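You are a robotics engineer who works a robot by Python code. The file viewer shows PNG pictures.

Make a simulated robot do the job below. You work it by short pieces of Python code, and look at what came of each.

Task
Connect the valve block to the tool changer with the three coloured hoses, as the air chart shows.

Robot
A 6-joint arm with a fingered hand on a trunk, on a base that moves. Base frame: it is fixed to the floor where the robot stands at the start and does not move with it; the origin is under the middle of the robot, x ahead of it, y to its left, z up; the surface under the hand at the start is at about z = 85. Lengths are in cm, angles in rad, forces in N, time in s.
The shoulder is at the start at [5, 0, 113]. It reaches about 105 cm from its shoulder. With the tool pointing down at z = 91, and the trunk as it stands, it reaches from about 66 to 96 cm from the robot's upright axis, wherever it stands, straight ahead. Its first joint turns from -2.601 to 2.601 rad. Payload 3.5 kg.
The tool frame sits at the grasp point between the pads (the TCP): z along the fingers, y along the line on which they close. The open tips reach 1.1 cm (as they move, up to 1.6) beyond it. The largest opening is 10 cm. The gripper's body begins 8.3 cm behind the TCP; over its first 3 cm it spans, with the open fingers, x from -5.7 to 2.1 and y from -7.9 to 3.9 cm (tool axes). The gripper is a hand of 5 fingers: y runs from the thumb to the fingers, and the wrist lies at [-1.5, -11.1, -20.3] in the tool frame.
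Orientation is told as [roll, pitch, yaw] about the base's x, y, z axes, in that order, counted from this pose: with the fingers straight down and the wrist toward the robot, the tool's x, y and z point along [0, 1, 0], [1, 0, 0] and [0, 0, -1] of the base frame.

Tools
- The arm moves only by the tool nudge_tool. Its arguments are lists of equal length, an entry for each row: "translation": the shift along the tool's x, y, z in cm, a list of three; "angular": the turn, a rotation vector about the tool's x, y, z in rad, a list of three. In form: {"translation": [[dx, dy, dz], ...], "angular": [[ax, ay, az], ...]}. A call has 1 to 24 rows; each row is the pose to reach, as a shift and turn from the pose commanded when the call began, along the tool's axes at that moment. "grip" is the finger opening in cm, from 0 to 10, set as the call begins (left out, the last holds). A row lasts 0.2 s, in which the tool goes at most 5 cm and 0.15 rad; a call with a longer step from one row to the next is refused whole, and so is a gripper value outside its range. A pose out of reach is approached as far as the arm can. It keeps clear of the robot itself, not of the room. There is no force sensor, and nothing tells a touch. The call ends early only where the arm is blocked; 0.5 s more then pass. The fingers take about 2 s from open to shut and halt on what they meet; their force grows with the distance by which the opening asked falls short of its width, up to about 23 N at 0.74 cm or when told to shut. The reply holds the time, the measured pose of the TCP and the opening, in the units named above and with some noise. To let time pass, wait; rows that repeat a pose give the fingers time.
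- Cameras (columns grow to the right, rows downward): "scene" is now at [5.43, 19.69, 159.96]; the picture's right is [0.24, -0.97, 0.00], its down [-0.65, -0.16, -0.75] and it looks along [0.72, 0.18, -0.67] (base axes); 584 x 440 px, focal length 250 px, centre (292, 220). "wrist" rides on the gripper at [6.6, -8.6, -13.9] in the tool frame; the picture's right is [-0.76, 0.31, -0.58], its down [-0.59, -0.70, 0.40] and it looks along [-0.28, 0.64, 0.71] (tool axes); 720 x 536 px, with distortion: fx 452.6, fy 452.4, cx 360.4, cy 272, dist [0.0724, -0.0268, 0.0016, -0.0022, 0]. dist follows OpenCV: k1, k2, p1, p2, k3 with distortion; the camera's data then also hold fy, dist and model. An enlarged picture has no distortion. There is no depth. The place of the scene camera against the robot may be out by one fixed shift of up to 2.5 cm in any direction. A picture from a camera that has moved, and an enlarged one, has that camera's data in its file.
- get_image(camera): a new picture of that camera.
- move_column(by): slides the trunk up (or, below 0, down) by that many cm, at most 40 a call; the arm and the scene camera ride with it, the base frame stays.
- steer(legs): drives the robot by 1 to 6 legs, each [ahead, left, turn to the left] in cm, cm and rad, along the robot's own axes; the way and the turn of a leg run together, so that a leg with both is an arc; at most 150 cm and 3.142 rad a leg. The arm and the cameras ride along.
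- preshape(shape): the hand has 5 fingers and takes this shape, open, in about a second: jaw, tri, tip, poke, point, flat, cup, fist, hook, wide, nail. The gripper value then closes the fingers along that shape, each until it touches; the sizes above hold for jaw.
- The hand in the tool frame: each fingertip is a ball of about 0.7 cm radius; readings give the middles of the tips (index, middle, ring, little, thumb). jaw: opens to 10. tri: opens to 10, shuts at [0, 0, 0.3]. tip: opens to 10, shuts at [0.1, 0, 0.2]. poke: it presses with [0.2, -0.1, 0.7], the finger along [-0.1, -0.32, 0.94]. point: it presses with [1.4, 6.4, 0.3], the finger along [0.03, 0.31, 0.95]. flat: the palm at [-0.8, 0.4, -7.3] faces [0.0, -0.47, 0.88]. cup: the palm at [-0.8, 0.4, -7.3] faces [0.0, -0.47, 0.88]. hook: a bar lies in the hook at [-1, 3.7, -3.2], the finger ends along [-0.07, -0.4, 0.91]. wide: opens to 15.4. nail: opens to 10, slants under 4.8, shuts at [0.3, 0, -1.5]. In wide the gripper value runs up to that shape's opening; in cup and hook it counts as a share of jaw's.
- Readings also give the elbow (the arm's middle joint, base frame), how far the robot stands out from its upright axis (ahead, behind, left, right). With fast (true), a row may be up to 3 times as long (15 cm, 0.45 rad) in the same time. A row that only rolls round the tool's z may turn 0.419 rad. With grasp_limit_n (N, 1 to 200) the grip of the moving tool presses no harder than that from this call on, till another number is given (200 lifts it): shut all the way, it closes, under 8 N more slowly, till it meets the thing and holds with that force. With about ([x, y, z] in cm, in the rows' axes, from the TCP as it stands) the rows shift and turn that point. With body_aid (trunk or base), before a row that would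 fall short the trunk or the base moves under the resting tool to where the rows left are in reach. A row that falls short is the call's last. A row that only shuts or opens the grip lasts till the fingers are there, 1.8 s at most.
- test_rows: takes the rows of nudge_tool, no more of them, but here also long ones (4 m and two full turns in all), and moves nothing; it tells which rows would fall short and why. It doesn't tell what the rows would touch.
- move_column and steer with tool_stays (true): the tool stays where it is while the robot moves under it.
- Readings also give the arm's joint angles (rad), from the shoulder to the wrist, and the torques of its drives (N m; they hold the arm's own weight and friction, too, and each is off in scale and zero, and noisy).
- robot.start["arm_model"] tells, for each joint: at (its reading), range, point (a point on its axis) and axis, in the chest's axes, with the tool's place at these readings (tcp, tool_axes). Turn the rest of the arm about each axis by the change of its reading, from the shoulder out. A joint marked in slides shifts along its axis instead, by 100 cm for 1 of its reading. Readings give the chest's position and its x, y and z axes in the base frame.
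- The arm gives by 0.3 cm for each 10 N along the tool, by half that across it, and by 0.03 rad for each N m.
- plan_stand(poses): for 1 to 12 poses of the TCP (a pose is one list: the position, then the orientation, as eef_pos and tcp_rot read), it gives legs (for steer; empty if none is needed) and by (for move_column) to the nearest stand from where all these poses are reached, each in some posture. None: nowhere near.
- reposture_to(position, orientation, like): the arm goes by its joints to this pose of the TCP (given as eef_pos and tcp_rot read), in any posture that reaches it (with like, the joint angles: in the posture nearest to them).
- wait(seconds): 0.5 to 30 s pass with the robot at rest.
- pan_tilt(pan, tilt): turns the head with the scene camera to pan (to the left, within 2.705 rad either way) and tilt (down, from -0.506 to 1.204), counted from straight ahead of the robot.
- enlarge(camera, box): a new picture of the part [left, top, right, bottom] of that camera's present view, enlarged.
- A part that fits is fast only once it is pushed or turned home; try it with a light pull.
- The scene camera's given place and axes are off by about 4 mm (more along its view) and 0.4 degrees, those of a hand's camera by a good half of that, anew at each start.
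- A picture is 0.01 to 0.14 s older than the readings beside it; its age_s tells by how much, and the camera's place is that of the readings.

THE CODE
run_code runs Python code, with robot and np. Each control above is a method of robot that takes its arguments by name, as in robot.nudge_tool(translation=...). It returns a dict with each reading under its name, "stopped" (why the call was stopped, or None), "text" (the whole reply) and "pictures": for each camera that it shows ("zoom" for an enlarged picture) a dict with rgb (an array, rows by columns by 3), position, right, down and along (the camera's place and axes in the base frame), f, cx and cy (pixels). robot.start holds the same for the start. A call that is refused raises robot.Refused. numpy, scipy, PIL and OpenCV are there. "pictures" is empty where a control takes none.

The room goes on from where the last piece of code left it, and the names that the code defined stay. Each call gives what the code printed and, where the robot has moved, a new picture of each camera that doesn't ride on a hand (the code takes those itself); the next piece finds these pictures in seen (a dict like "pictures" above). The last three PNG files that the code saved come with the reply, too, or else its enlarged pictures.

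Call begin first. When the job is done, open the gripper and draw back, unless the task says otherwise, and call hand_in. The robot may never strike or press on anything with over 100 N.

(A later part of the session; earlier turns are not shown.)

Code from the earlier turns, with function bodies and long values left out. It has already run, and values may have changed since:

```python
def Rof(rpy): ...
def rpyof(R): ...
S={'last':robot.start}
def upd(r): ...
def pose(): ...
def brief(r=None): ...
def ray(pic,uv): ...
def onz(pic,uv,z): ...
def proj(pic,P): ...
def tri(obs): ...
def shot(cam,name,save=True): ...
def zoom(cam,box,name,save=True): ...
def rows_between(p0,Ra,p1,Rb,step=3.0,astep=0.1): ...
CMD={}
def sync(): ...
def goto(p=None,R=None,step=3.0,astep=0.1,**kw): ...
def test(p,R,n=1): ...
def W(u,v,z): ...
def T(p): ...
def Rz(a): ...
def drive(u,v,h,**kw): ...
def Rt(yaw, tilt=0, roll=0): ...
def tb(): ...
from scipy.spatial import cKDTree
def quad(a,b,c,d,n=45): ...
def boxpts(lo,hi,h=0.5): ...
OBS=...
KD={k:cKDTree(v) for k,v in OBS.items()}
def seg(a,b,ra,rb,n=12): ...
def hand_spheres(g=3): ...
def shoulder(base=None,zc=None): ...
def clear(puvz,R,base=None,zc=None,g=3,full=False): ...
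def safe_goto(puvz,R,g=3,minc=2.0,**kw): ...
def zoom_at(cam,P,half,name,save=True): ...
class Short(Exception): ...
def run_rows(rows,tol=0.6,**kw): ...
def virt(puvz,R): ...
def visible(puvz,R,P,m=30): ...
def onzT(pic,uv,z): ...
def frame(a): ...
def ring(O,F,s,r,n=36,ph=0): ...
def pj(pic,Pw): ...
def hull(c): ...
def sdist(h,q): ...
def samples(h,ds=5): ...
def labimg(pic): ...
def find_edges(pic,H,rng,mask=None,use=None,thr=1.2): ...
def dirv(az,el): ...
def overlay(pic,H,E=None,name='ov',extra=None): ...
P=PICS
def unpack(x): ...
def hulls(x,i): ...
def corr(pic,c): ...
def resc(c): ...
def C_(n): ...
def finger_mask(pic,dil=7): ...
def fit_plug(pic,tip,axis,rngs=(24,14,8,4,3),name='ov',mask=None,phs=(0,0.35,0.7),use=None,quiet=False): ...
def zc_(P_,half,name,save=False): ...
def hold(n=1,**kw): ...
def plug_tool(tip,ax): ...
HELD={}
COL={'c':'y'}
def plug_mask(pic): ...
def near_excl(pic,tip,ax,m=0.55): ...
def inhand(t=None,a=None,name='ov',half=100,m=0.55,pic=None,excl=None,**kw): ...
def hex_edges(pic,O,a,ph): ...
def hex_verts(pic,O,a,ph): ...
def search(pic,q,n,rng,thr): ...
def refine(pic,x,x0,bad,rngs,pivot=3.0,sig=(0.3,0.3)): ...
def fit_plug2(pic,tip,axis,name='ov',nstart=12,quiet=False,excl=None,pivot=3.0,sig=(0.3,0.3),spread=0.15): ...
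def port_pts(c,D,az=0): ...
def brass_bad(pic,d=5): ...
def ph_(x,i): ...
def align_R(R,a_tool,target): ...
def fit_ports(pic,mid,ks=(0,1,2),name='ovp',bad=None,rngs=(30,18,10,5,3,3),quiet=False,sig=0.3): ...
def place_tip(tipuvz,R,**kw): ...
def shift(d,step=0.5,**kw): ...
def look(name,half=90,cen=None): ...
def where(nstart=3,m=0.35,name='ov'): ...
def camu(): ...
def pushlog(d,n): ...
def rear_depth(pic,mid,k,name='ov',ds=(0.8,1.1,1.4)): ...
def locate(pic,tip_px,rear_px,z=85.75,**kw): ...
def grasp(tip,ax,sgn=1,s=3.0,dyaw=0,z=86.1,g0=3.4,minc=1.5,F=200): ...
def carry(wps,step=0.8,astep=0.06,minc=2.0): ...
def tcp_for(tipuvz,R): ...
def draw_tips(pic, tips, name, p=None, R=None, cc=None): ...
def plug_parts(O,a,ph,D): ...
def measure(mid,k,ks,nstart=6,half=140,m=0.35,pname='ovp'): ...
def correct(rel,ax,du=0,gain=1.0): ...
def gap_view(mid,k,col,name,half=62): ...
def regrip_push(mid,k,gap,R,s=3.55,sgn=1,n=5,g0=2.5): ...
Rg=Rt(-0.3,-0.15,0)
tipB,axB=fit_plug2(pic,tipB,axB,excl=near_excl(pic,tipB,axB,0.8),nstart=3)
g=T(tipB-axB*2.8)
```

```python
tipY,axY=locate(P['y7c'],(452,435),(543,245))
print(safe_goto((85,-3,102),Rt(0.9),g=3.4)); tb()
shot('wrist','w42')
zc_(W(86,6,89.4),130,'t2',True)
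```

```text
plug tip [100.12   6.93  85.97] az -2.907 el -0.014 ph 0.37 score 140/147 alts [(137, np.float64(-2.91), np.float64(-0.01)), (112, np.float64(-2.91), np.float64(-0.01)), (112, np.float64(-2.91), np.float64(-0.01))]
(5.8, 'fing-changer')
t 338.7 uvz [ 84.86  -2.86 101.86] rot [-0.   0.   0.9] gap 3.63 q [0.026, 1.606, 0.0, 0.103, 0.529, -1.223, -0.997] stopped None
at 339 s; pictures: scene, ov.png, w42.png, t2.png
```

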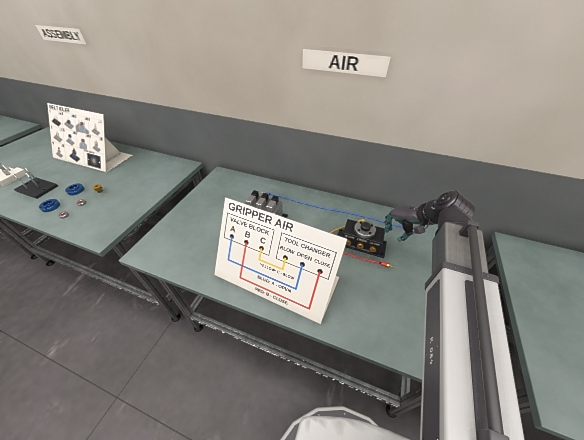

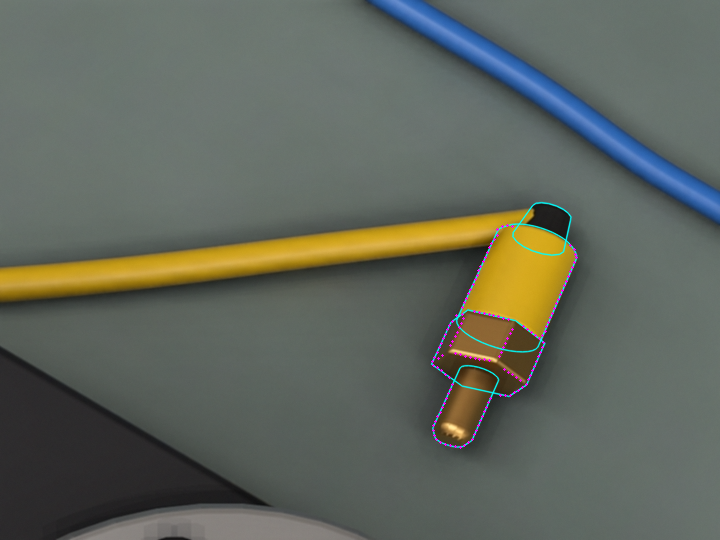

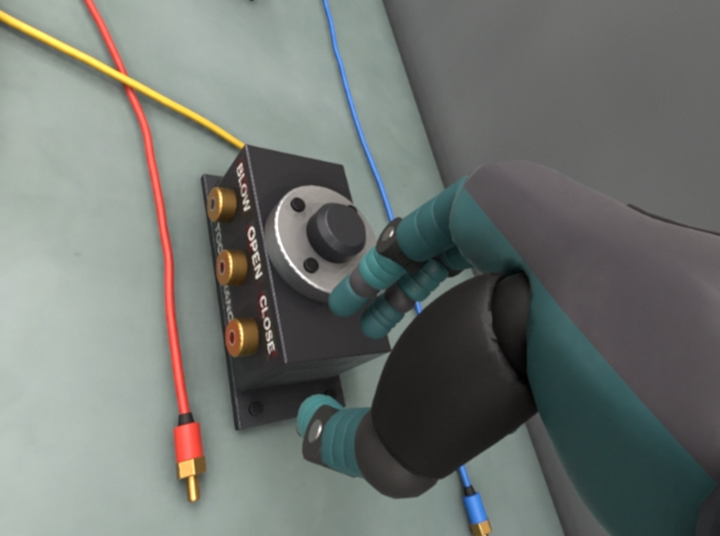

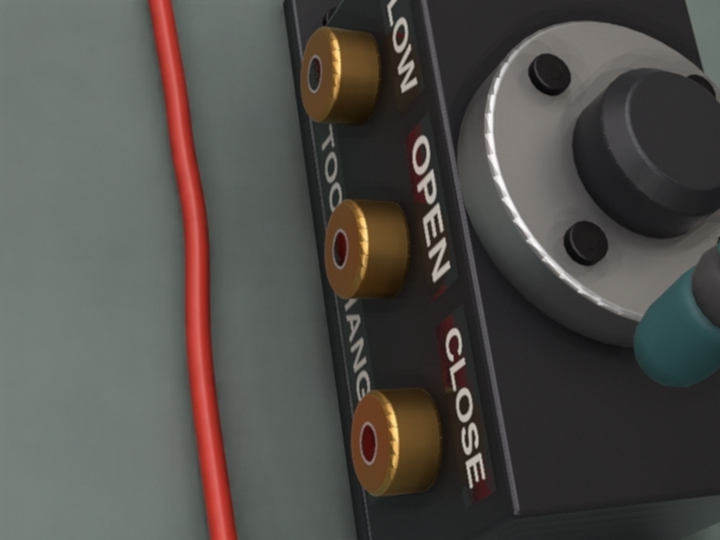

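```python
for n,a,b in[('BLOW',(173,74),(316,74)),('OPEN',(336,251),(341,248)),('CLOSE',(495,424),(369,443)),('top FR',(699,455),(516,514)),('screw',(618,163),(586,242))]:
    X,e=tri([(P['t1c'],a),(P['t2c'],b)]); print(n,T(X),e)
for n,a,b in[('top RL',(187,256),(342,164)),('top FL',(83,319),(246,145)),('knob',(232,355),(340,228)),('plate FR',(222,525),(236,430))]:
    X,e=tri([(C_('w41'),a),(C_('w42'),b)]); print(n,T(X),e)
print('top RR',T(onz(C_('w42'),(390,350),92.7)))
print('red tip',T(onz(C_('w42'),(194,501),85.75)),T(onz(C_('w42'),(185,413),85.75)))
print('blue',T(onz(C_('w40'),(346,401),85.75)),T(onz(C_('w40'),(315,381),85.75)))
for uv in[(160,275),(200,300),(240,330)]: print('blue hose',T(onz(C_('w40'),uv,85.4)))
s=shot('scene','s9',False); zoom_at('scene',W(75,8,100),50,'s10')
```

```text
BLOW [85.89 11.33 89.38] [0.05, 0.05]
OPEN [85.89  6.55 89.38] [0.05, 0.05]
CLOSE [85.92  1.76 89.31] [0.04, 0.04]
top FR [87.27 -0.97 92.94] [0.04, 0.04]
screw [89.17  4.44 94.69] [0.04, 0.04]
top RL [95.1  13.98 93.16] [0.08, 0.08]
top FL [87.22 13.95 93.04] [0.05, 0.05]
knob [91.19  6.49 95.91] [0.16, 0.16]
plate FR [87.33 -3.37 84.61] [0.04, 0.04]
top RR [95.42 -0.85 92.7 ]
red tip [83.86 -6.81 85.75] [83.77 -1.82 85.75]
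blue [106.85 -16.56  85.75] [106.77 -11.87  85.75]
blue hose [107.38   8.8   85.4 ]
blue hose [107.48   4.05  85.4 ]
blue hose [107.1   -1.33  85.4 ]
at 339 s; pictures: s10.png
```

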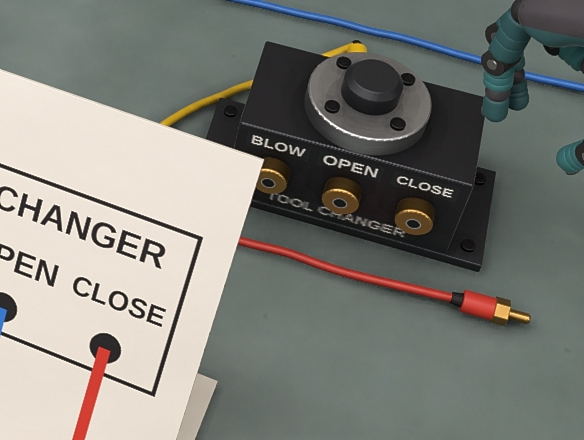

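```python
TC=np.array([85.9,6.55,89.38])
def cyl(c,r,z0,z1):
    b=boxpts((c[0]-r,c[1]-r,z0),(c[0]+r,c[1]+r,z1)); return b[np.hypot(b[:,0]-c[0],b[:,1]-c[1])<=r]
OBS['changer']=np.vstack([boxpts((87.2,-1,84.5),(95.4,14,93.1)),cyl((91.2,6.5),3.9,93,94.7),cyl((91.2,6.5),1.7,94.7,96.3),boxpts((87.1,-3.5,84.5),(95.5,16.5,85.5))]+[boxpts((85.9,v-1.1,88.3),(87.2,v+1.1,90.5)) for v in(11.33,6.55,1.76)])
KD['changer']=cKDTree(OBS['changer'])
g=T(tipY-axY*2.7); print(g)
for base in[(16.4,-13,0),(16.4,-20,0)]:
  for yw,tl,rl in[(1.1,0,0),(1.3,0,0),(1.3,0.15,0),(1.45,0.2,0),(1.45,0.3,0)]:
    print(base,yw,tl,rl,clear((g[0],g[1],86.2),Rt(yw,tl,rl),base,108,3.2))
for base in[(16.4,-13,0),(16.4,-25,0),(16.4,-35,0)]:
  for rl in(0.45,0.6,0.75):
    print(base,rl,'pre',clear((81,11.3,89.7),Rt(-np.pi/2,0,rl),base,112,1.5),'| seat',clear((84.2,11.3,89.7),Rt(-np.pi/2,0,rl),base,112,1.5))
```

```text
[102.75   7.56  86.01]
(16.4, -13, 0) 1.1 0 0 L=78.2 thumb-changer 2.9 cam-changer 3.5 palm-changer 4.6 palm-table 4.7
(16.4, -13, 0) 1.3 0 0 L=80.3 thumb-changer 3.9 palm-table 4.7 cam-changer 4.9 palm-changer 5.1
(16.4, -13, 0) 1.3 0.15 0 L=83.1 palm-table 4.3 thumb-changer 4.9 fing-changer 6.2 palm-changer 6.3
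(16.4, -13, 0) 1.45 0.2 0 L=85.9 palm-table 4.1 thumb-changer 5.7 fing-changer 5.9 palm-changer 6.9
(16.4, -13, 0) 1.45 0.3 0 L=87.8 palm-table 3.7 fing-changer 5.9 thumb-changer 6.0 palm-changer 7.7
(16.4, -20, 0) 1.1 0 0 L=79.4 thumb-changer 2.9 cam-changer 3.5 palm-changer 4.6 palm-table 4.7
(16.4, -20, 0) 1.3 0 0 L=81.5 thumb-changer 3.9 palm-table 4.7 cam-changer 4.9 palm-changer 5.1
(16.4, -20, 0) 1.3 0.15 0 L=84.2 palm-table 4.3 thumb-changer 4.9 fing-changer 6.2 palm-changer 6.3
(16.4, -20, 0) 1.45 0.2 0 L=86.9 palm-table 4.1 thumb-changer 5.7 fing-changer 5.9 palm-changer 6.9
(16.4, -20, 0) 1.45 0.3 0 L=88.8 palm-table 3.7 fing-changer 5.9 thumb-changer 6.0 palm-changer 7.7
(16.4, -13, 0) 0.45 pre L=63.4 boom-chart -2.6 fing-changer 3.2 thumb-changer 3.9 palm-changer 4.7 | seat L=66.3 boom-chart -1.7 fing-changer 0.1 thumb-changer 0.8 palm-changer 1.7
(16.4, -13, 0) 0.6 pre L=62.1 boom-chart -0.1 fing-changer 3.1 thumb-changer 4.0 palm-changer 4.4 | seat L=65.1 fing-changer -0.1 boom-chart 0.8 thumb-changer 0.9 palm-changer 1.4
(16.4, -13, 0) 0.75 pre L=60.9 boom-chart 2.6 fing-changer 3.1 thumb-changer 4.0 palm-changer 4.1 | seat L=64.0 fing-changer -0.1 thumb-changer 0.9 palm-changer 1.1 boom-chart 3.4
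(16.4, -25, 0) 0.45 pre L=69.1 boom-chart -1.0 fing-changer 3.2 thumb-changer 3.9 palm-changer 4.7 | seat L=71.8 fing-changer 0.1 boom-chart 0.3 thumb-changer 0.8 palm-changer 1.7
(16.4, -25, 0) 0.6 pre L=67.3 boom-chart 1.5 fing-changer 3.1 thumb-changer 4.0 palm-changer 4.4 | seat L=70.0 fing-changer -0.1 thumb-changer 0.9 palm-changer 1.4 boom-chart 2.8
(16.4, -25, 0) 0.75 pre L=65.6 fing-changer 3.1 thumb-changer 4.0 boom-chart 4.0 palm-changer 4.1 | seat L=68.5 fing-changer -0.1 thumb-changer 0.9 palm-changer 1.1 boom-chart 5.3
(16.4, -35, 0) 0.45 pre L=75.0 boom-chart 0.0 fing-changer 3.2 thumb-changer 3.9 palm-changer 4.7 | seat L=77.5 fing-changer 0.1 thumb-changer 0.8 palm-changer 1.7 boom-chart 1.7
(16.4, -35, 0) 0.6 pre L=72.8 boom-chart 2.4 fing-changer 3.1 thumb-changer 4.0 palm-changer 4.4 | seat L=75.4 fing-changer -0.1 thumb-changer 0.9 palm-changer 1.4 boom-chart 4.0
(16.4, -35, 0) 0.75 pre L=70.8 fing-changer 3.1 thumb-changer 4.0 palm-changer 4.1 boom-chart 4.8 | seat L=73.5 fing-changer -0.1 thumb-changer 0.9 palm-changer 1.1 palm-table 6.4
at 339 s; pictures: none, as the robot has not moved
```

```python
print(safe_goto((95,0,104),Rt(0.9),g=3.4))
upd(robot.move_column(by=-8,tool_stays=True)); sync(); print(S['last']['chest position'])
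upd(robot.preshape(shape='tip')); hold(3,grip=3.2); sync()
for yw,tl,rl in[(1.2,0,0),(1.3,-0.1,0),(1.4,-0.15,0),(1.5,-0.2,0),(1.6,-0.3,0),(1.7,-0.35,0)]:
    print(yw,tl,rl,clear((g[0],g[1],86.2),Rt(yw,tl,rl),g=3.2),'|',test(W(g[0],g[1],86.2),Rt(yw,tl,rl)).split('\n')[0][:200])
```

```text
(6.9, 'fing-changer')
[17.52, -9.86, 112.14]
1.2 0 0 L=79.4 thumb-changer 3.4 cam-changer 4.2 palm-table 4.7 palm-changer 4.9 | every row is in reach
1.3 -0.1 0 L=78.6 thumb-changer 3.1 cam-changer 3.9 palm-changer 4.2 palm-table 4.9 | every row is in reach
1.4 -0.15 0 L=78.6 thumb-changer 3.2 cam-changer 3.9 palm-changer 4.0 fing-changer 4.7 | every row is in reach
1.5 -0.2 0 L=78.7 thumb-changer 3.3 palm-changer 3.6 cam-changer 4.0 fing-changer 4.1 | every row is in reach
1.6 -0.3 0 L=77.8 palm-changer 2.7 thumb-changer 2.9 fing-changer 3.1 cam-changer 3.3 | every row is in reach
1.7 -0.35 0 L=77.9 palm-changer 2.2 fing-changer 2.5 thumb-changer 3.1 cam-changer 3.1 | every row is in reach
at 345 s; pictures: scene
```

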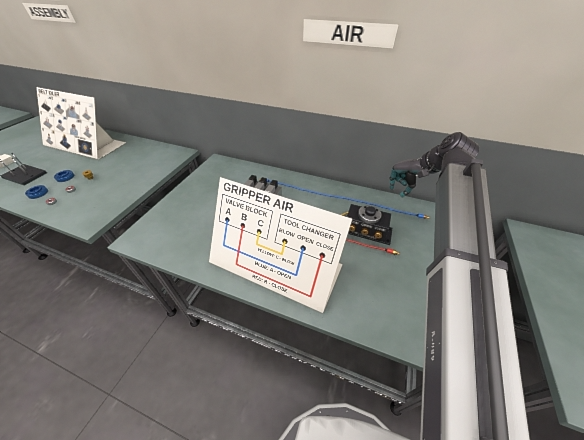

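```python
s=shot('scene','s9',False); print(T(s['position']))
for uv in[(194,326),(173,312),(394,410)]: print(uv,T(onz(s,uv,0)))
for uv in[(108,249),(300,322),(420,364)]: print('edge',T(onz(s,uv,85)))
for uv in[(200,316),(300,365),(395,405)]: print('rail',[T(onz(s,uv,z))[0].round(1) for z in(5,10,15,20)])
zoom('scene',[270,300,450,436],'s11')
```

```text
[ 20.28   8.27 158.25]
(194, 326) [55.68 87.48  0.  ]
(173, 312) [ 58.27 105.76   0.  ]
(394, 410) [ 57.05 -33.27   0.  ]
edge [48.63 91.62 85.  ]
edge [48.8  16.68 85.  ]
edge [ 49.77 -16.42  85.  ]
rail [np.float64(61.0), np.float64(59.7), np.float64(58.4), np.float64(57.0)]
rail [np.float64(57.8), np.float64(56.6), np.float64(55.4), np.float64(54.2)]
rail [np.float64(58.1), np.float64(56.9), np.float64(55.7), np.float64(54.4)]
at 345 s; pictures: s11.png
```

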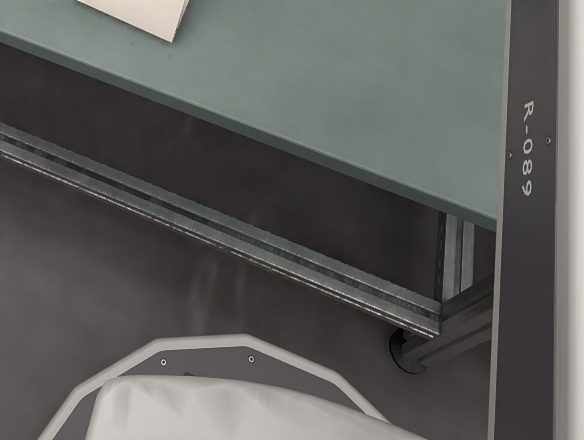

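```python
drive(19.3,-9,0.017)
upd(robot.preshape(shape='tri')); hold(3,grip=3.2); sync(); tb()
for yw,tl,rl in[(1.6,-0.05,0),(1.6,-0.1,0),(1.7,-0.1,0),(1.7,-0.15,0),(1.8,-0.15,0),(1.8,-0.2,0)]:
    print(yw,tl,rl,clear((g[0],g[1],86.2),Rt(yw,tl,rl),g=3.2),'|',test(W(g[0],g[1],86.2),Rt(yw,tl,rl)).split('\n')[0][:160],'|',test(W(g[0],g[1],94),Rt(yw,tl,rl)).split('\n')[0][:160])
```

```text
base uv [18.56 -8.53] h 0.016 stopped None
t 349.9 uvz [ 97.87   3.66 104.05] rot [0.  0.  0.9] gap 3.27 q [-0.016, 1.749, 0.0, 0.216, 0.492, -1.326, -0.881] stopped None
1.6 -0.05 0 L=80.3 palm-changer 4.7 palm-table 4.8 fing-changer 5.1 thumb-changer 5.1 | every row is in reach | every row is in reach
1.6 -0.1 0 L=79.3 palm-changer 4.3 thumb-changer 4.6 fing-changer 4.7 palm-table 4.9 | every row is in reach | every row is in reach
1.7 -0.1 0 L=80.4 palm-changer 4.2 fing-changer 4.5 palm-table 4.9 thumb-changer 5.2 | every row is in reach | every row is in reach
1.7 -0.15 0 L=79.4 palm-changer 3.8 fing-changer 4.1 thumb-changer 4.8 cam-changer 4.9 | every row is in reach | every row is in reach
1.8 -0.15 0 L=80.5 palm-changer 3.6 fing-changer 3.9 palm-table 5.0 cam-changer 5.2 | every row is in reach | every row is in reach
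1.8 -0.2 0 L=79.5 palm-changer 3.3 fing-changer 3.5 cam-changer 4.8 thumb-changer 4.9 | every row is in reach | every row is in reach
at 350 s; pictures: scene
```

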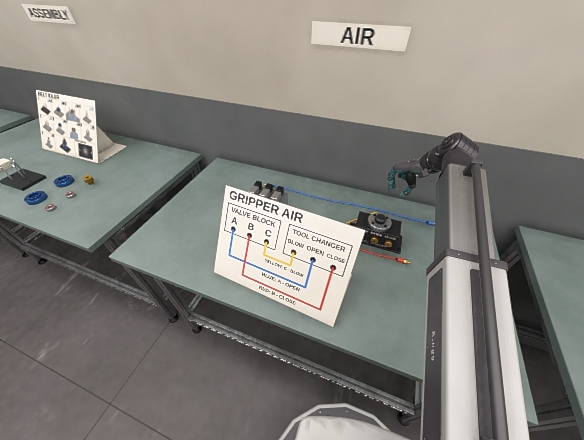

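```python
Rg=Rt(1.62,-0.07,0)
print(safe_goto((100.5,6.5,99),Rg,g=3.2,step=2,astep=0.08))
print(safe_goto((102.5,7.2,90.5),Rg,g=3.2,step=1.5)); tb()
shot('wrist','w43')
pic=zc_(tipY-axY*2.3,85,'y8')
tipY,axY=fit_plug2(pic,tipY-[0,0,0.2],axY,excl=near_excl(pic,tipY,axY,0.8),nstart=3)
```

```text
(5.6, 'fing-changer')
(4.5, 'fing-changer')
t 354.7 uvz [102.55   7.43  90.48] rot [-0.07  0.    1.62] gap 3.23 q [-0.038, 1.557, 0.0, 0.316, 0.648, -1.497, -1.618] stopped None
plug tip [100.12   7.07  85.83] az -2.915 el 0.002 ph 0.38 score 247/262 alts [(241, np.float64(-2.92), np.float64(-0.0)), (240, np.float64(-2.92), np.float64(-0.0)), (177, np.float64(-2.9), np.float64(0.03))]
at 355 s; pictures: scene, w43.png, ov.png
```

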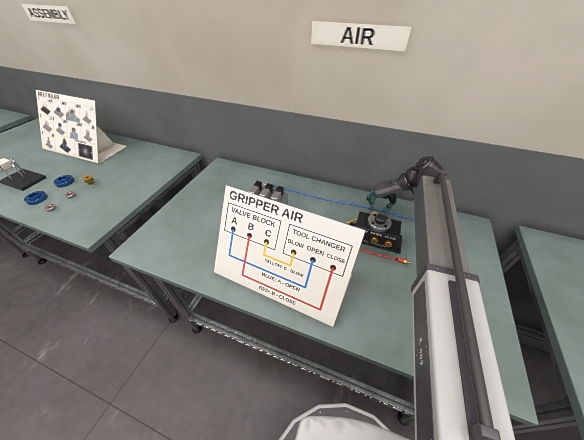

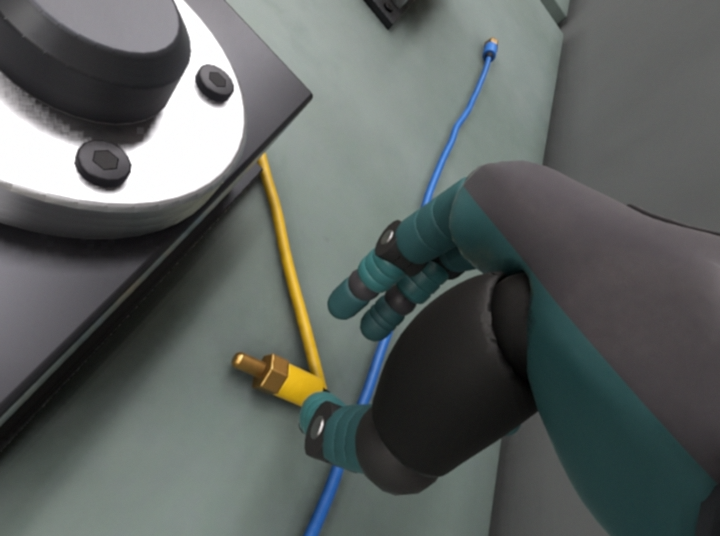

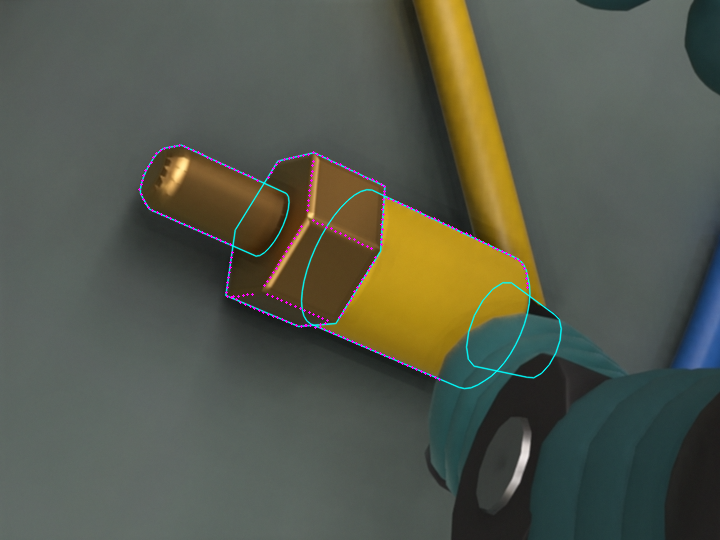

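```python
upd(robot.preshape(shape='tip')); hold(3,grip=2.4); sync(); print(S['last']['fingertips'])
Rg=Rt(1.68,-0.1,0)
g=T(tipY-axY*2.75)
print(safe_goto((g[0],g[1],88),Rg,g=2.4,step=1)); tb()
print(safe_goto((g[0],g[1],86.4),Rg,g=2.4,step=0.5)); tb()
zc_(tipY-axY*2.5,90,'y9',True)
```

```text
[[0.05, 1.9, 0.38], [-0.95, -1.19, -3.28], [-2.38, -1.69, -4.06], [-3.3, -1.49, -4.92], [-0.06, -1.88, 0.2]]
(4.7, 'fing-changer')
t 358.9 uvz [102.72   7.62  88.07] rot [-0.09  0.01  1.68] gap 2.21 q [-0.042, 1.527, 0.0, 0.319, 0.648, -1.487, -1.689] stopped None
(4.3, 'palm-changer')
t 360.0 uvz [102.58   7.72  86.55] rot [-0.1   0.    1.68] gap 2.21 q [-0.044, 1.508, 0.0, 0.319, 0.649, -1.47, -1.7] stopped None
at 360 s; pictures: scene, y9.png
```

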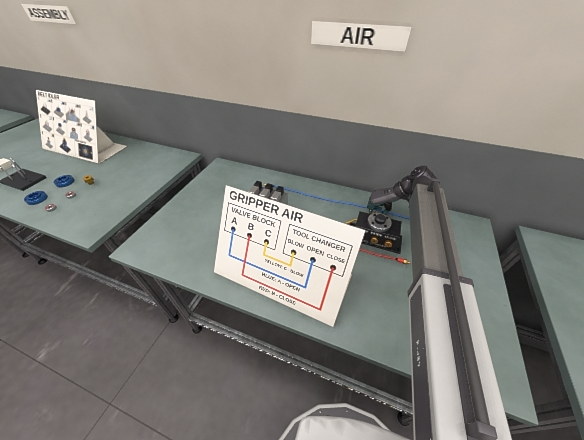

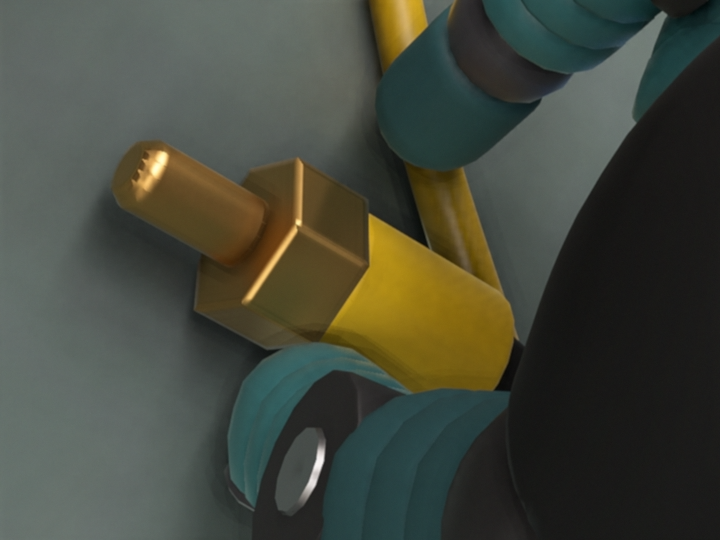

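```python
hold(3,grip=1.7); print(S['last']['fingertips'])
safe_goto((g[0],g[1],86.1),Rg,g=2,step=0.3); tb(); print(camu())
hold(grip=0,grasp_limit_n=11); r=hold(4); tb(); print(r['fingertips'])
HELD['t']=np.array([2.75,0,0.1]); HELD['a']=np.array([1,0,-0.1])
inhand(nstart=6,name='ov0')
shift([-0.2,0,1.2],step=0.3); shift([-0.3,0.3,2],step=0.5); hold(3); tb(); print(S['last']['fingertips']); inhand(nstart=6,name='ov1')
```

```text
[[-0.02, 1.56, 0.37], [-0.95, -1.19, -3.28], [-2.38, -1.69, -4.06], [-3.3, -1.49, -4.92], [-0.11, -1.78, 0.31]]
t 362.0 uvz [102.71   7.62  86.52] rot [-0.1  -0.    1.67] gap 1.75 q [-0.044, 1.506, 0.0, 0.319, 0.654, -1.466, -1.703] stopped None
[102.67   7.82  86.57]
t 364.2 uvz [102.75   7.56  86.52] rot [-0.1  -0.    1.67] gap 1.28 q [-0.042, 1.504, 0.0, 0.319, 0.656, -1.466, -1.705] stopped None
[[0.11, 1.57, 0.28], [-0.76, -1.58, -4.8], [-2.27, -2.02, -5.44], [-3.21, -1.69, -6.25], [0.16, -1.01, 0.16]]
plug tip [100.12   8.24  85.81] az -3.236 el 0.001 ph 1.49 score 176/194 alts [(170, np.float64(-3.23), np.float64(0.0)), (143, np.float64(-3.23), np.float64(0.01)), (143, np.float64(-3.23), np.float64(0.01)), (140, np.float64(-3.19), np.float64(0.06))]
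in tool: tip [2.6  0.94 0.46] axis [0.976, 0.196, -0.097]
t 368.6 uvz [102.17   7.92  89.36] rot [-0.1   0.    1.68] gap 0.01 q [-0.047, 1.543, 0.0, 0.314, 0.649, -1.494, -1.677] stopped None
[[0.36, 0.17, -0.01], [-0.84, -1.42, -4.64], [-2.32, -1.91, -5.02], [-3.26, -1.67, -6.04], [-0.21, -0.56, 0.34]]
plug tip [99.72  9.63 88.28] az 2.731 el -0.066 ph -2.47 score 32/44 alts [(28, np.float64(2.74), np.float64(-0.06)), (26, np.float64(2.77), np.float64(0.01)), (24, np.float64(2.8), np.float64(0.06)), (21, np.float64(2.96), np.float64(0.08))]
in tool: tip [2.36 1.96 0.85] axis [0.87, 0.492, -0.021]
at 369 s; pictures: scene, ov0.png, ov1.png
```

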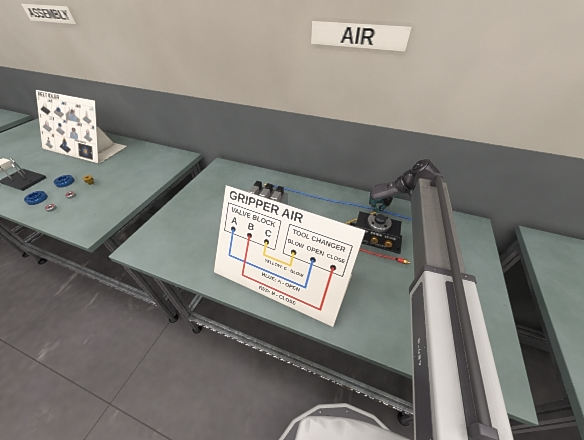

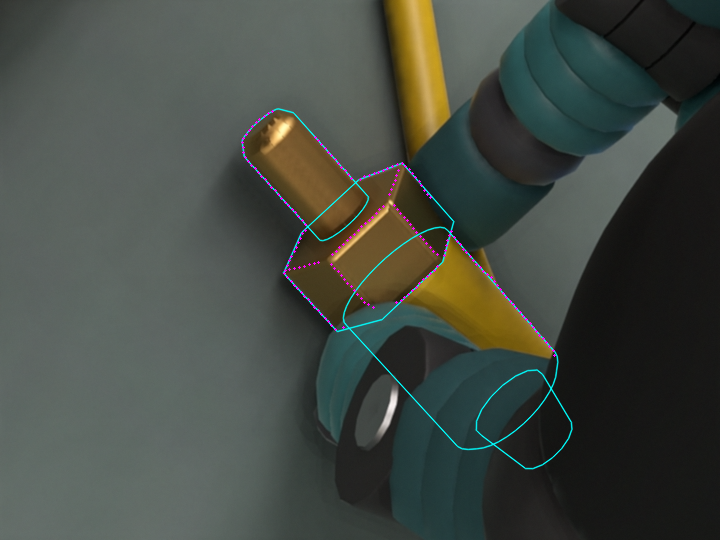

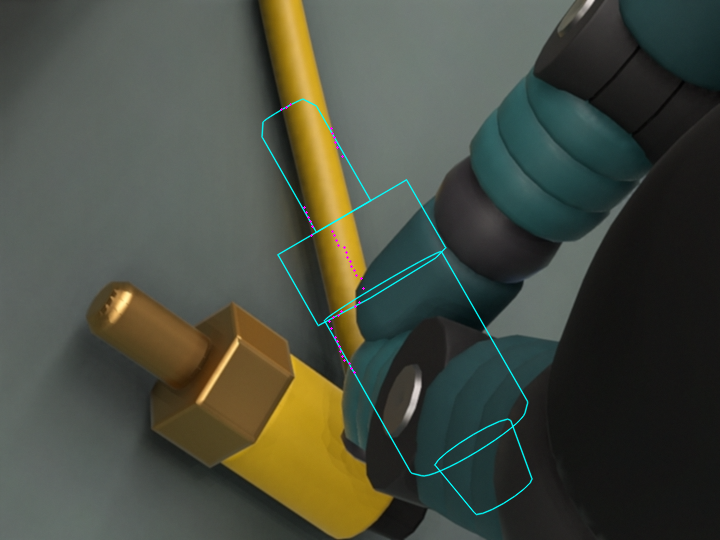

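```python
hold(5,grip=7,grasp_limit_n=200); print(S['last']['fingertips'])
print(safe_goto((101.5,5.5,91),Rt(1.55,-0.05,0),g=7,step=1)); tb()
shot('wrist','w44')
pic=zc_(W(102.4,8,85.75),90,'y8',True)
```

```text
[[0.02, 4.21, 0.3], [-0.87, -1.18, -3.27], [-2.44, -1.66, -4.08], [-3.25, -1.62, -4.93], [-0.02, -4.3, 0.32]]
(4.1, 'fing-changer')
t 371.8 uvz [101.49   5.54  91.02] rot [-0.05  0.    1.55] gap 7.1 q [-0.016, 1.564, 0.0, 0.3, 0.644, -1.494, -1.555] stopped None
at 372 s; pictures: scene, w44.png, y8.png
```

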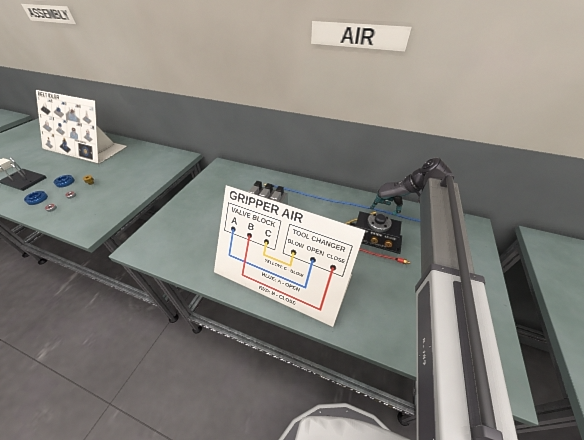

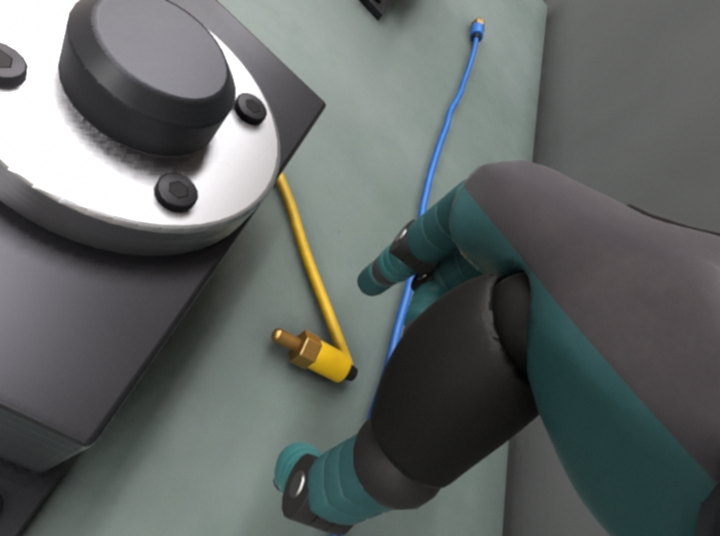

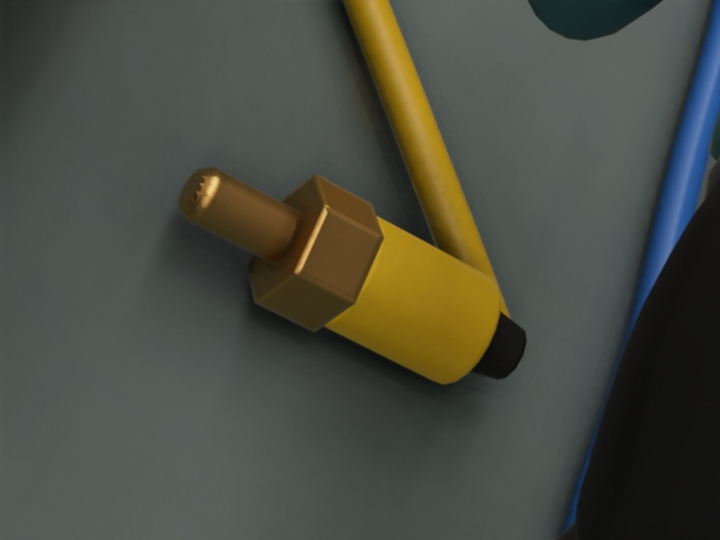

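```python
tipY,axY=locate(pic,(198,192),(515,355))
piv=T(tipY-axY*4.8); az0=np.arctan2(T(axY)[1],T(axY)[0])%(2*np.pi); print(piv,az0)
def idx_pose(ip,yw,z=86.42,tl=-0.05):
    R=Rt(yw,tl,0); t=np.array([ip[0],ip[1],0])-T(R@np.array([0,4.2,0.3])); t[2]=z; return t,R
def arc_pt(az,r=3.4,off=1.55): return piv[:2]+r*np.array([np.cos(az),np.sin(az)])+off*np.array([np.sin(az),-np.cos(az)])
t,R=idx_pose(arc_pt(az0,off=1.95),1.55)
for a in np.linspace(az0,4.6,5):
    yw=1.55-0.2*(a-az0)/(4.6-az0); t_,R_=idx_pose(arc_pt(a),yw); print(round(a,2),t_,clear(t_,R_,g=7))
print(safe_goto(t+[0,0,2],R,g=7,step=1,minc=1.5)); print(safe_goto(t,R,g=7,step=0.6,minc=1.5)); tb()
for a in np.linspace(az0,az0+0.75,4):
    yw=1.55-0.2*(a-az0)/(4.6-az0); t_,R_=idx_pose(arc_pt(a),yw); safe_goto(t_,R_,g=7,step=0.35,minc=1.5)
tb(); shot('wrist','w45')
```

```text
plug tip [100.08   7.64  85.78] az -3.022 el -0.008 ph -0.33 score 216/229 alts [(213, np.float64(-3.02), np.float64(-0.01)), (212, np.float64(-3.02), np.float64(-0.01)), (212, np.float64(-3.02), np.float64(-0.01))]
[104.85   8.21  85.82] 3.261038955819655
3.26 [101.19   5.15  86.42] L=78.0 thumb-changer 3.3 palm-changer 3.3 fing-changer 3.6 palm-table 5.0
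3.6 [100.8    3.93  86.42] L=77.1 thumb-changer 2.6 palm-changer 3.0 fing-changer 3.4 palm-table 5.0
3.93 [100.83   2.73  86.42] L=76.5 thumb-changer 2.7 palm-changer 3.1 fing-changer 3.6 palm-table 5.0
4.27 [101.25   1.68  86.42] L=76.4 thumb-changer 3.3 palm-changer 3.5 fing-changer 4.1 palm-table 5.0
4.6 [101.99   0.92  86.42] L=76.6 thumb-changer 4.1 palm-changer 4.1 fing-changer 4.9 palm-table 5.0
(3.5, 'thumb-changer')
(3.2, 'thumb-changer')
t 374.1 uvz [100.97   5.49  86.61] rot [-0.05  0.    1.55] gap 7.1 q [-0.016, 1.506, 0.0, 0.297, 0.648, -1.447, -1.593] stopped None
t 378.1 uvz [100.78   2.29  86.64] rot [-0.05  0.    1.44] gap 7.11 q [0.023, 1.504, 0.0, 0.283, 0.641, -1.401, -1.536] stopped None
at 378 s; pictures: scene, ov.png, w45.png
```

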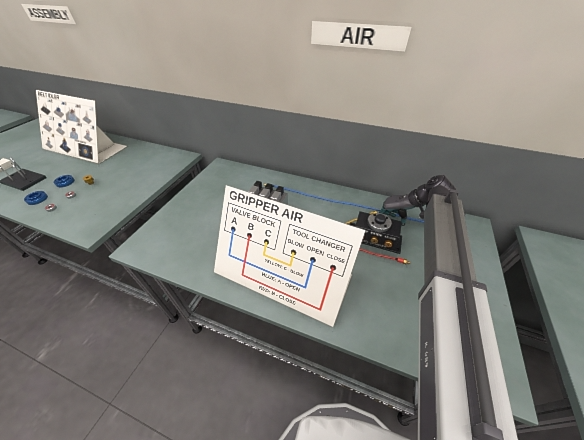

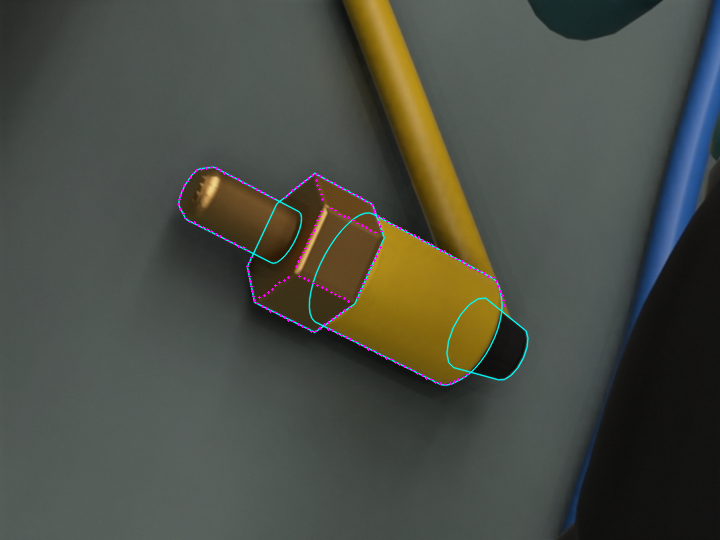

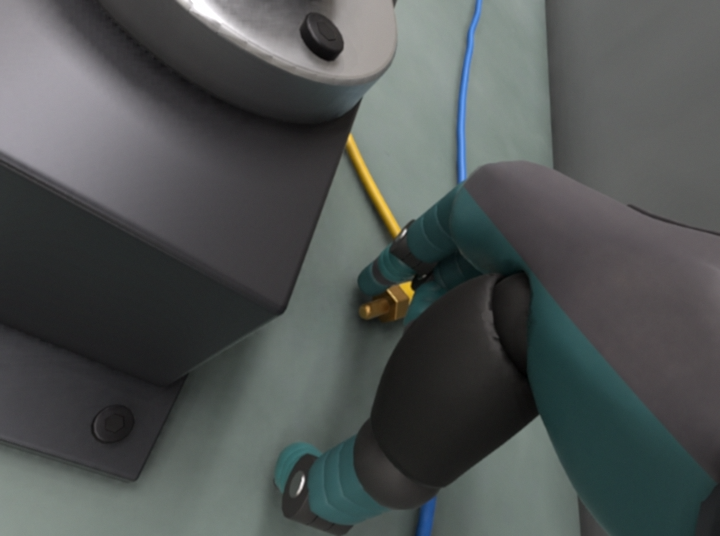

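```python
print(S['last']['joint torques'],S['last']['fingertips'])
for i in range(3):
    shift([0,0,0.15]); print(T(CMD['p'])[2],T(pose()[0])[2],camu()[2],S['last']['joint torques'])
for a in np.linspace(az0+0.75,4.75,5)[1:]:
    yw=1.55-0.2*(a-az0)/(4.6-az0); t_,R_=idx_pose(arc_pt(a),yw,z=86.65); safe_goto(t_,R_,g=7,step=0.35,minc=1.5)
tb(); print(S['last']['joint torques'])
shift([-0.7,0,0.3],step=0.3); shift([0,0,4],step=0.8)
print(safe_goto((101,3,98),Rt(0.5),g=7)); tb()
shot('wrist','w46')
```

```text
[-0.14, 20.76, -0.92, -2.1, 0.69, 0.0, 0.0] [[0.02, 4.21, 0.3], [-0.92, -1.17, -3.21], [-2.44, -1.66, -4.08], [-3.25, -1.62, -4.93], [-0.02, -4.3, 0.32]]
86.57000000000001 86.65 86.75126124050001 [-0.74, 21.54, -0.46, -2.7, 0.75, -0.06, -0.01]
86.72000000000001 86.89 86.8239087603 [0.16, 21.04, -0.44, -2.86, 0.77, -0.05, 0.05]
86.87000000000002 87.06 86.96971456920001 [-0.77, 20.49, -0.34, -2.63, 0.7, 0.02, 0.0]
t 383.2 uvz [102.24   0.72  86.64] rot [-0.05  0.    1.33] gap 7.12 q [0.044, 1.508, 0.0, 0.286, 0.632, -1.353, -1.463] stopped None
[0.2, 20.95, -0.52, -2.74, 0.76, 0.02, 0.02]
(2.7, 'thumb-changer')
t 387.8 uvz [100.97   2.73  98.23] rot [-0.   0.   0.5] gap 7.12 q [-0.047, 1.667, 0.0, 0.206, 0.288, -1.086, -0.492] stopped None
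at 388 s; pictures: scene, w46.png
```

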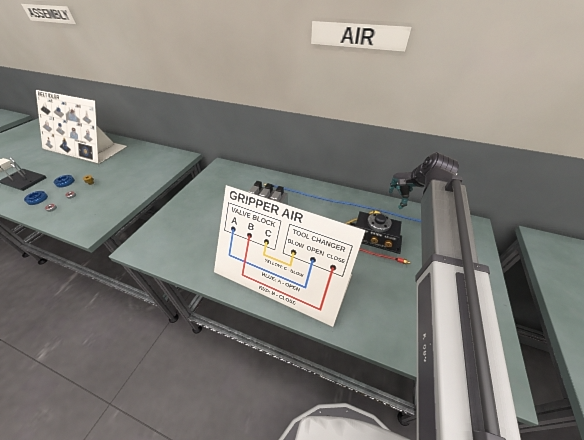

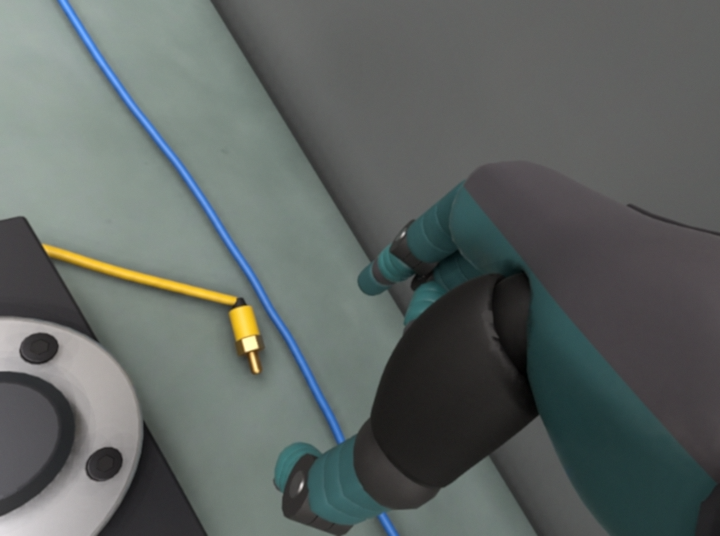

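```python
pic=C_('w46')
tip=onz(pic,(256,374),85.8); ax=tip-onz(pic,(240,298),85.8); ax/=np.linalg.norm(ax)
pz=zc_(tip-ax*2.4,70,'y8'); tipY,axY=fit_plug2(pz,tip,ax,excl=near_excl(pz,tip,ax,0.7),nstart=3)
bh=[T(onz(pic,uv,85.35)) for uv in[(225,232),(255,283),(288,335),(310,382),(335,432)]]; print(np.array(bh))
ip=np.array([105.7,1.5])
def idx_pose(ip,yw,z=86.42,tl=0,h=4.2):
    R=Rt(yw,tl,0); t=np.array([ip[0],ip[1],0])-T(R@np.array([0,h,0.3])); t[2]=z; return t,R
for yw in(0.3,0.6,0.9):
    for h in(0.8,):
        t,R=idx_pose(ip,yw,h=h); print(yw,clear(t,R,g=0.2)); t,R=idx_pose(ip+[4,0],yw,h=h); print(yw,clear(t,R,g=0.2))
```

```text
plug tip [103.98   4.19  85.79] az -1.852 el -0.010 ph 0.33 score 227/242 alts [(223, np.float64(-1.85), np.float64(-0.01)), (223, np.float64(-1.85), np.float64(-0.01)), (210, np.float64(-1.85), np.float64(-0.01))]
[[107.45  13.7   85.35]
 [107.41   9.55  85.35]
 [107.55   5.29  85.35]
 [107.17   1.79  85.35]
 [106.9   -1.86  85.35]]
0.3 L=71.5 thumb-changer 2.5 cam-changer 3.3 palm-changer 4.3 palm-table 4.9
0.3 L=75.5 palm-table 4.9 cam-changer 5.4 thumb-changer 6.3 palm-changer 7.3
0.6 L=73.3 thumb-changer 3.3 cam-changer 4.4 palm-table 4.9 palm-changer 5.3
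0.6 L=77.3 palm-table 4.9 cam-changer 5.8 thumb-changer 7.1 palm-changer 8.5
0.9 L=76.0 thumb-changer 4.9 palm-table 4.9 cam-changer 6.2 palm-changer 6.5
0.9 L=80.0 palm-table 4.9 cam-changer 6.6 thumb-changer 8.6 palm-changer 10.0
at 388 s; pictures: ov.png
```

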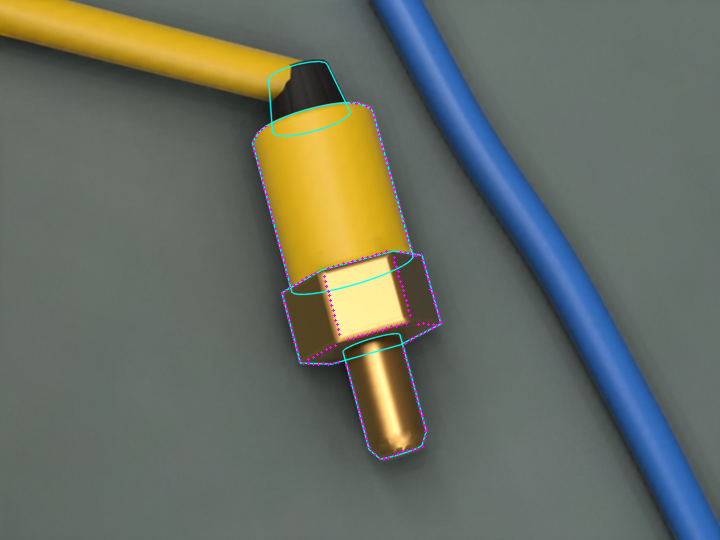

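```python
def tq2(n=2):
    v=[S['last']['joint torques'][1]]
    for i in range(n-1): v.append(hold(1)['joint torques'][1])
    return np.mean(v)
def touchdown(zmin=85.9,dz=0.1,back=0.12):
    base=tq2(3); log=[]
    while T(CMD['p'])[2]>zmin:
        shift([0,0,-dz]); t=tq2(1); log.append((round(T(CMD['p'])[2],2),round(T(pose()[0])[2],2),round(t-base,1)))
        if t-base<-1.8: break
    print(log); shift([0,0,back])
hold(6,grip=0.4)
t,R=idx_pose((105.6,1.3),0.3,h=0.9)
print(safe_goto(t+[0,0,3],R,g=0.4,step=1.5)); print(safe_goto(t+[0,0,0.25],R,g=0.4,step=0.6))
touchdown(back=0.2); tb()
shot('wrist','w47')
shift([2.2,0.8,0],step=0.3); shift([1.8,3,0],step=0.3); tb()
shot('wrist','w48')
shift([-0.5,0,3],step=0.6)
print(safe_goto((103,4,97),Rt(0.4),g=3)); tb()
shot('wrist','w49')
```

```text
(3.8, 'thumb-changer')
(2.4, 'thumb-changer')
[(np.float64(86.57), np.float64(86.77), np.float64(0.5)), (np.float64(86.47), np.float64(86.62), np.float64(0.3)), (np.float64(86.37), np.float64(86.32), np.float64(-0.1)), (np.float64(86.27), np.float64(86.32), np.float64(0.0)), (np.float64(86.17), np.float64(86.34), np.float64(0.5)), (np.float64(86.07), np.float64(86.32), np.float64(-1.7)), (np.float64(85.97), np.float64(86.18), np.float64(-2.7))]
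t 401.3 uvz [104.61   1.05  86.24] rot [0.  0.  0.3] gap 0.4 q [-0.045, 1.494, 0.0, 0.23, 0.187, -0.869, -0.307] stopped None
t 406.1 uvz [108.55   4.76  86.24] rot [0.  0.  0.3] gap 0.43 q [-0.093, 1.499, 0.0, 0.274, 0.148, -0.866, -0.244] stopped None
(5.3, 'thumb-changer')
t 409.0 uvz [102.99   3.69  97.05] rot [0.  0.  0.4] gap 0.38 q [-0.073, 1.648, 0.0, 0.222, 0.211, -1.037, -0.353] stopped None
at 409 s; pictures: scene, w47.png, w48.png, w49.png
```

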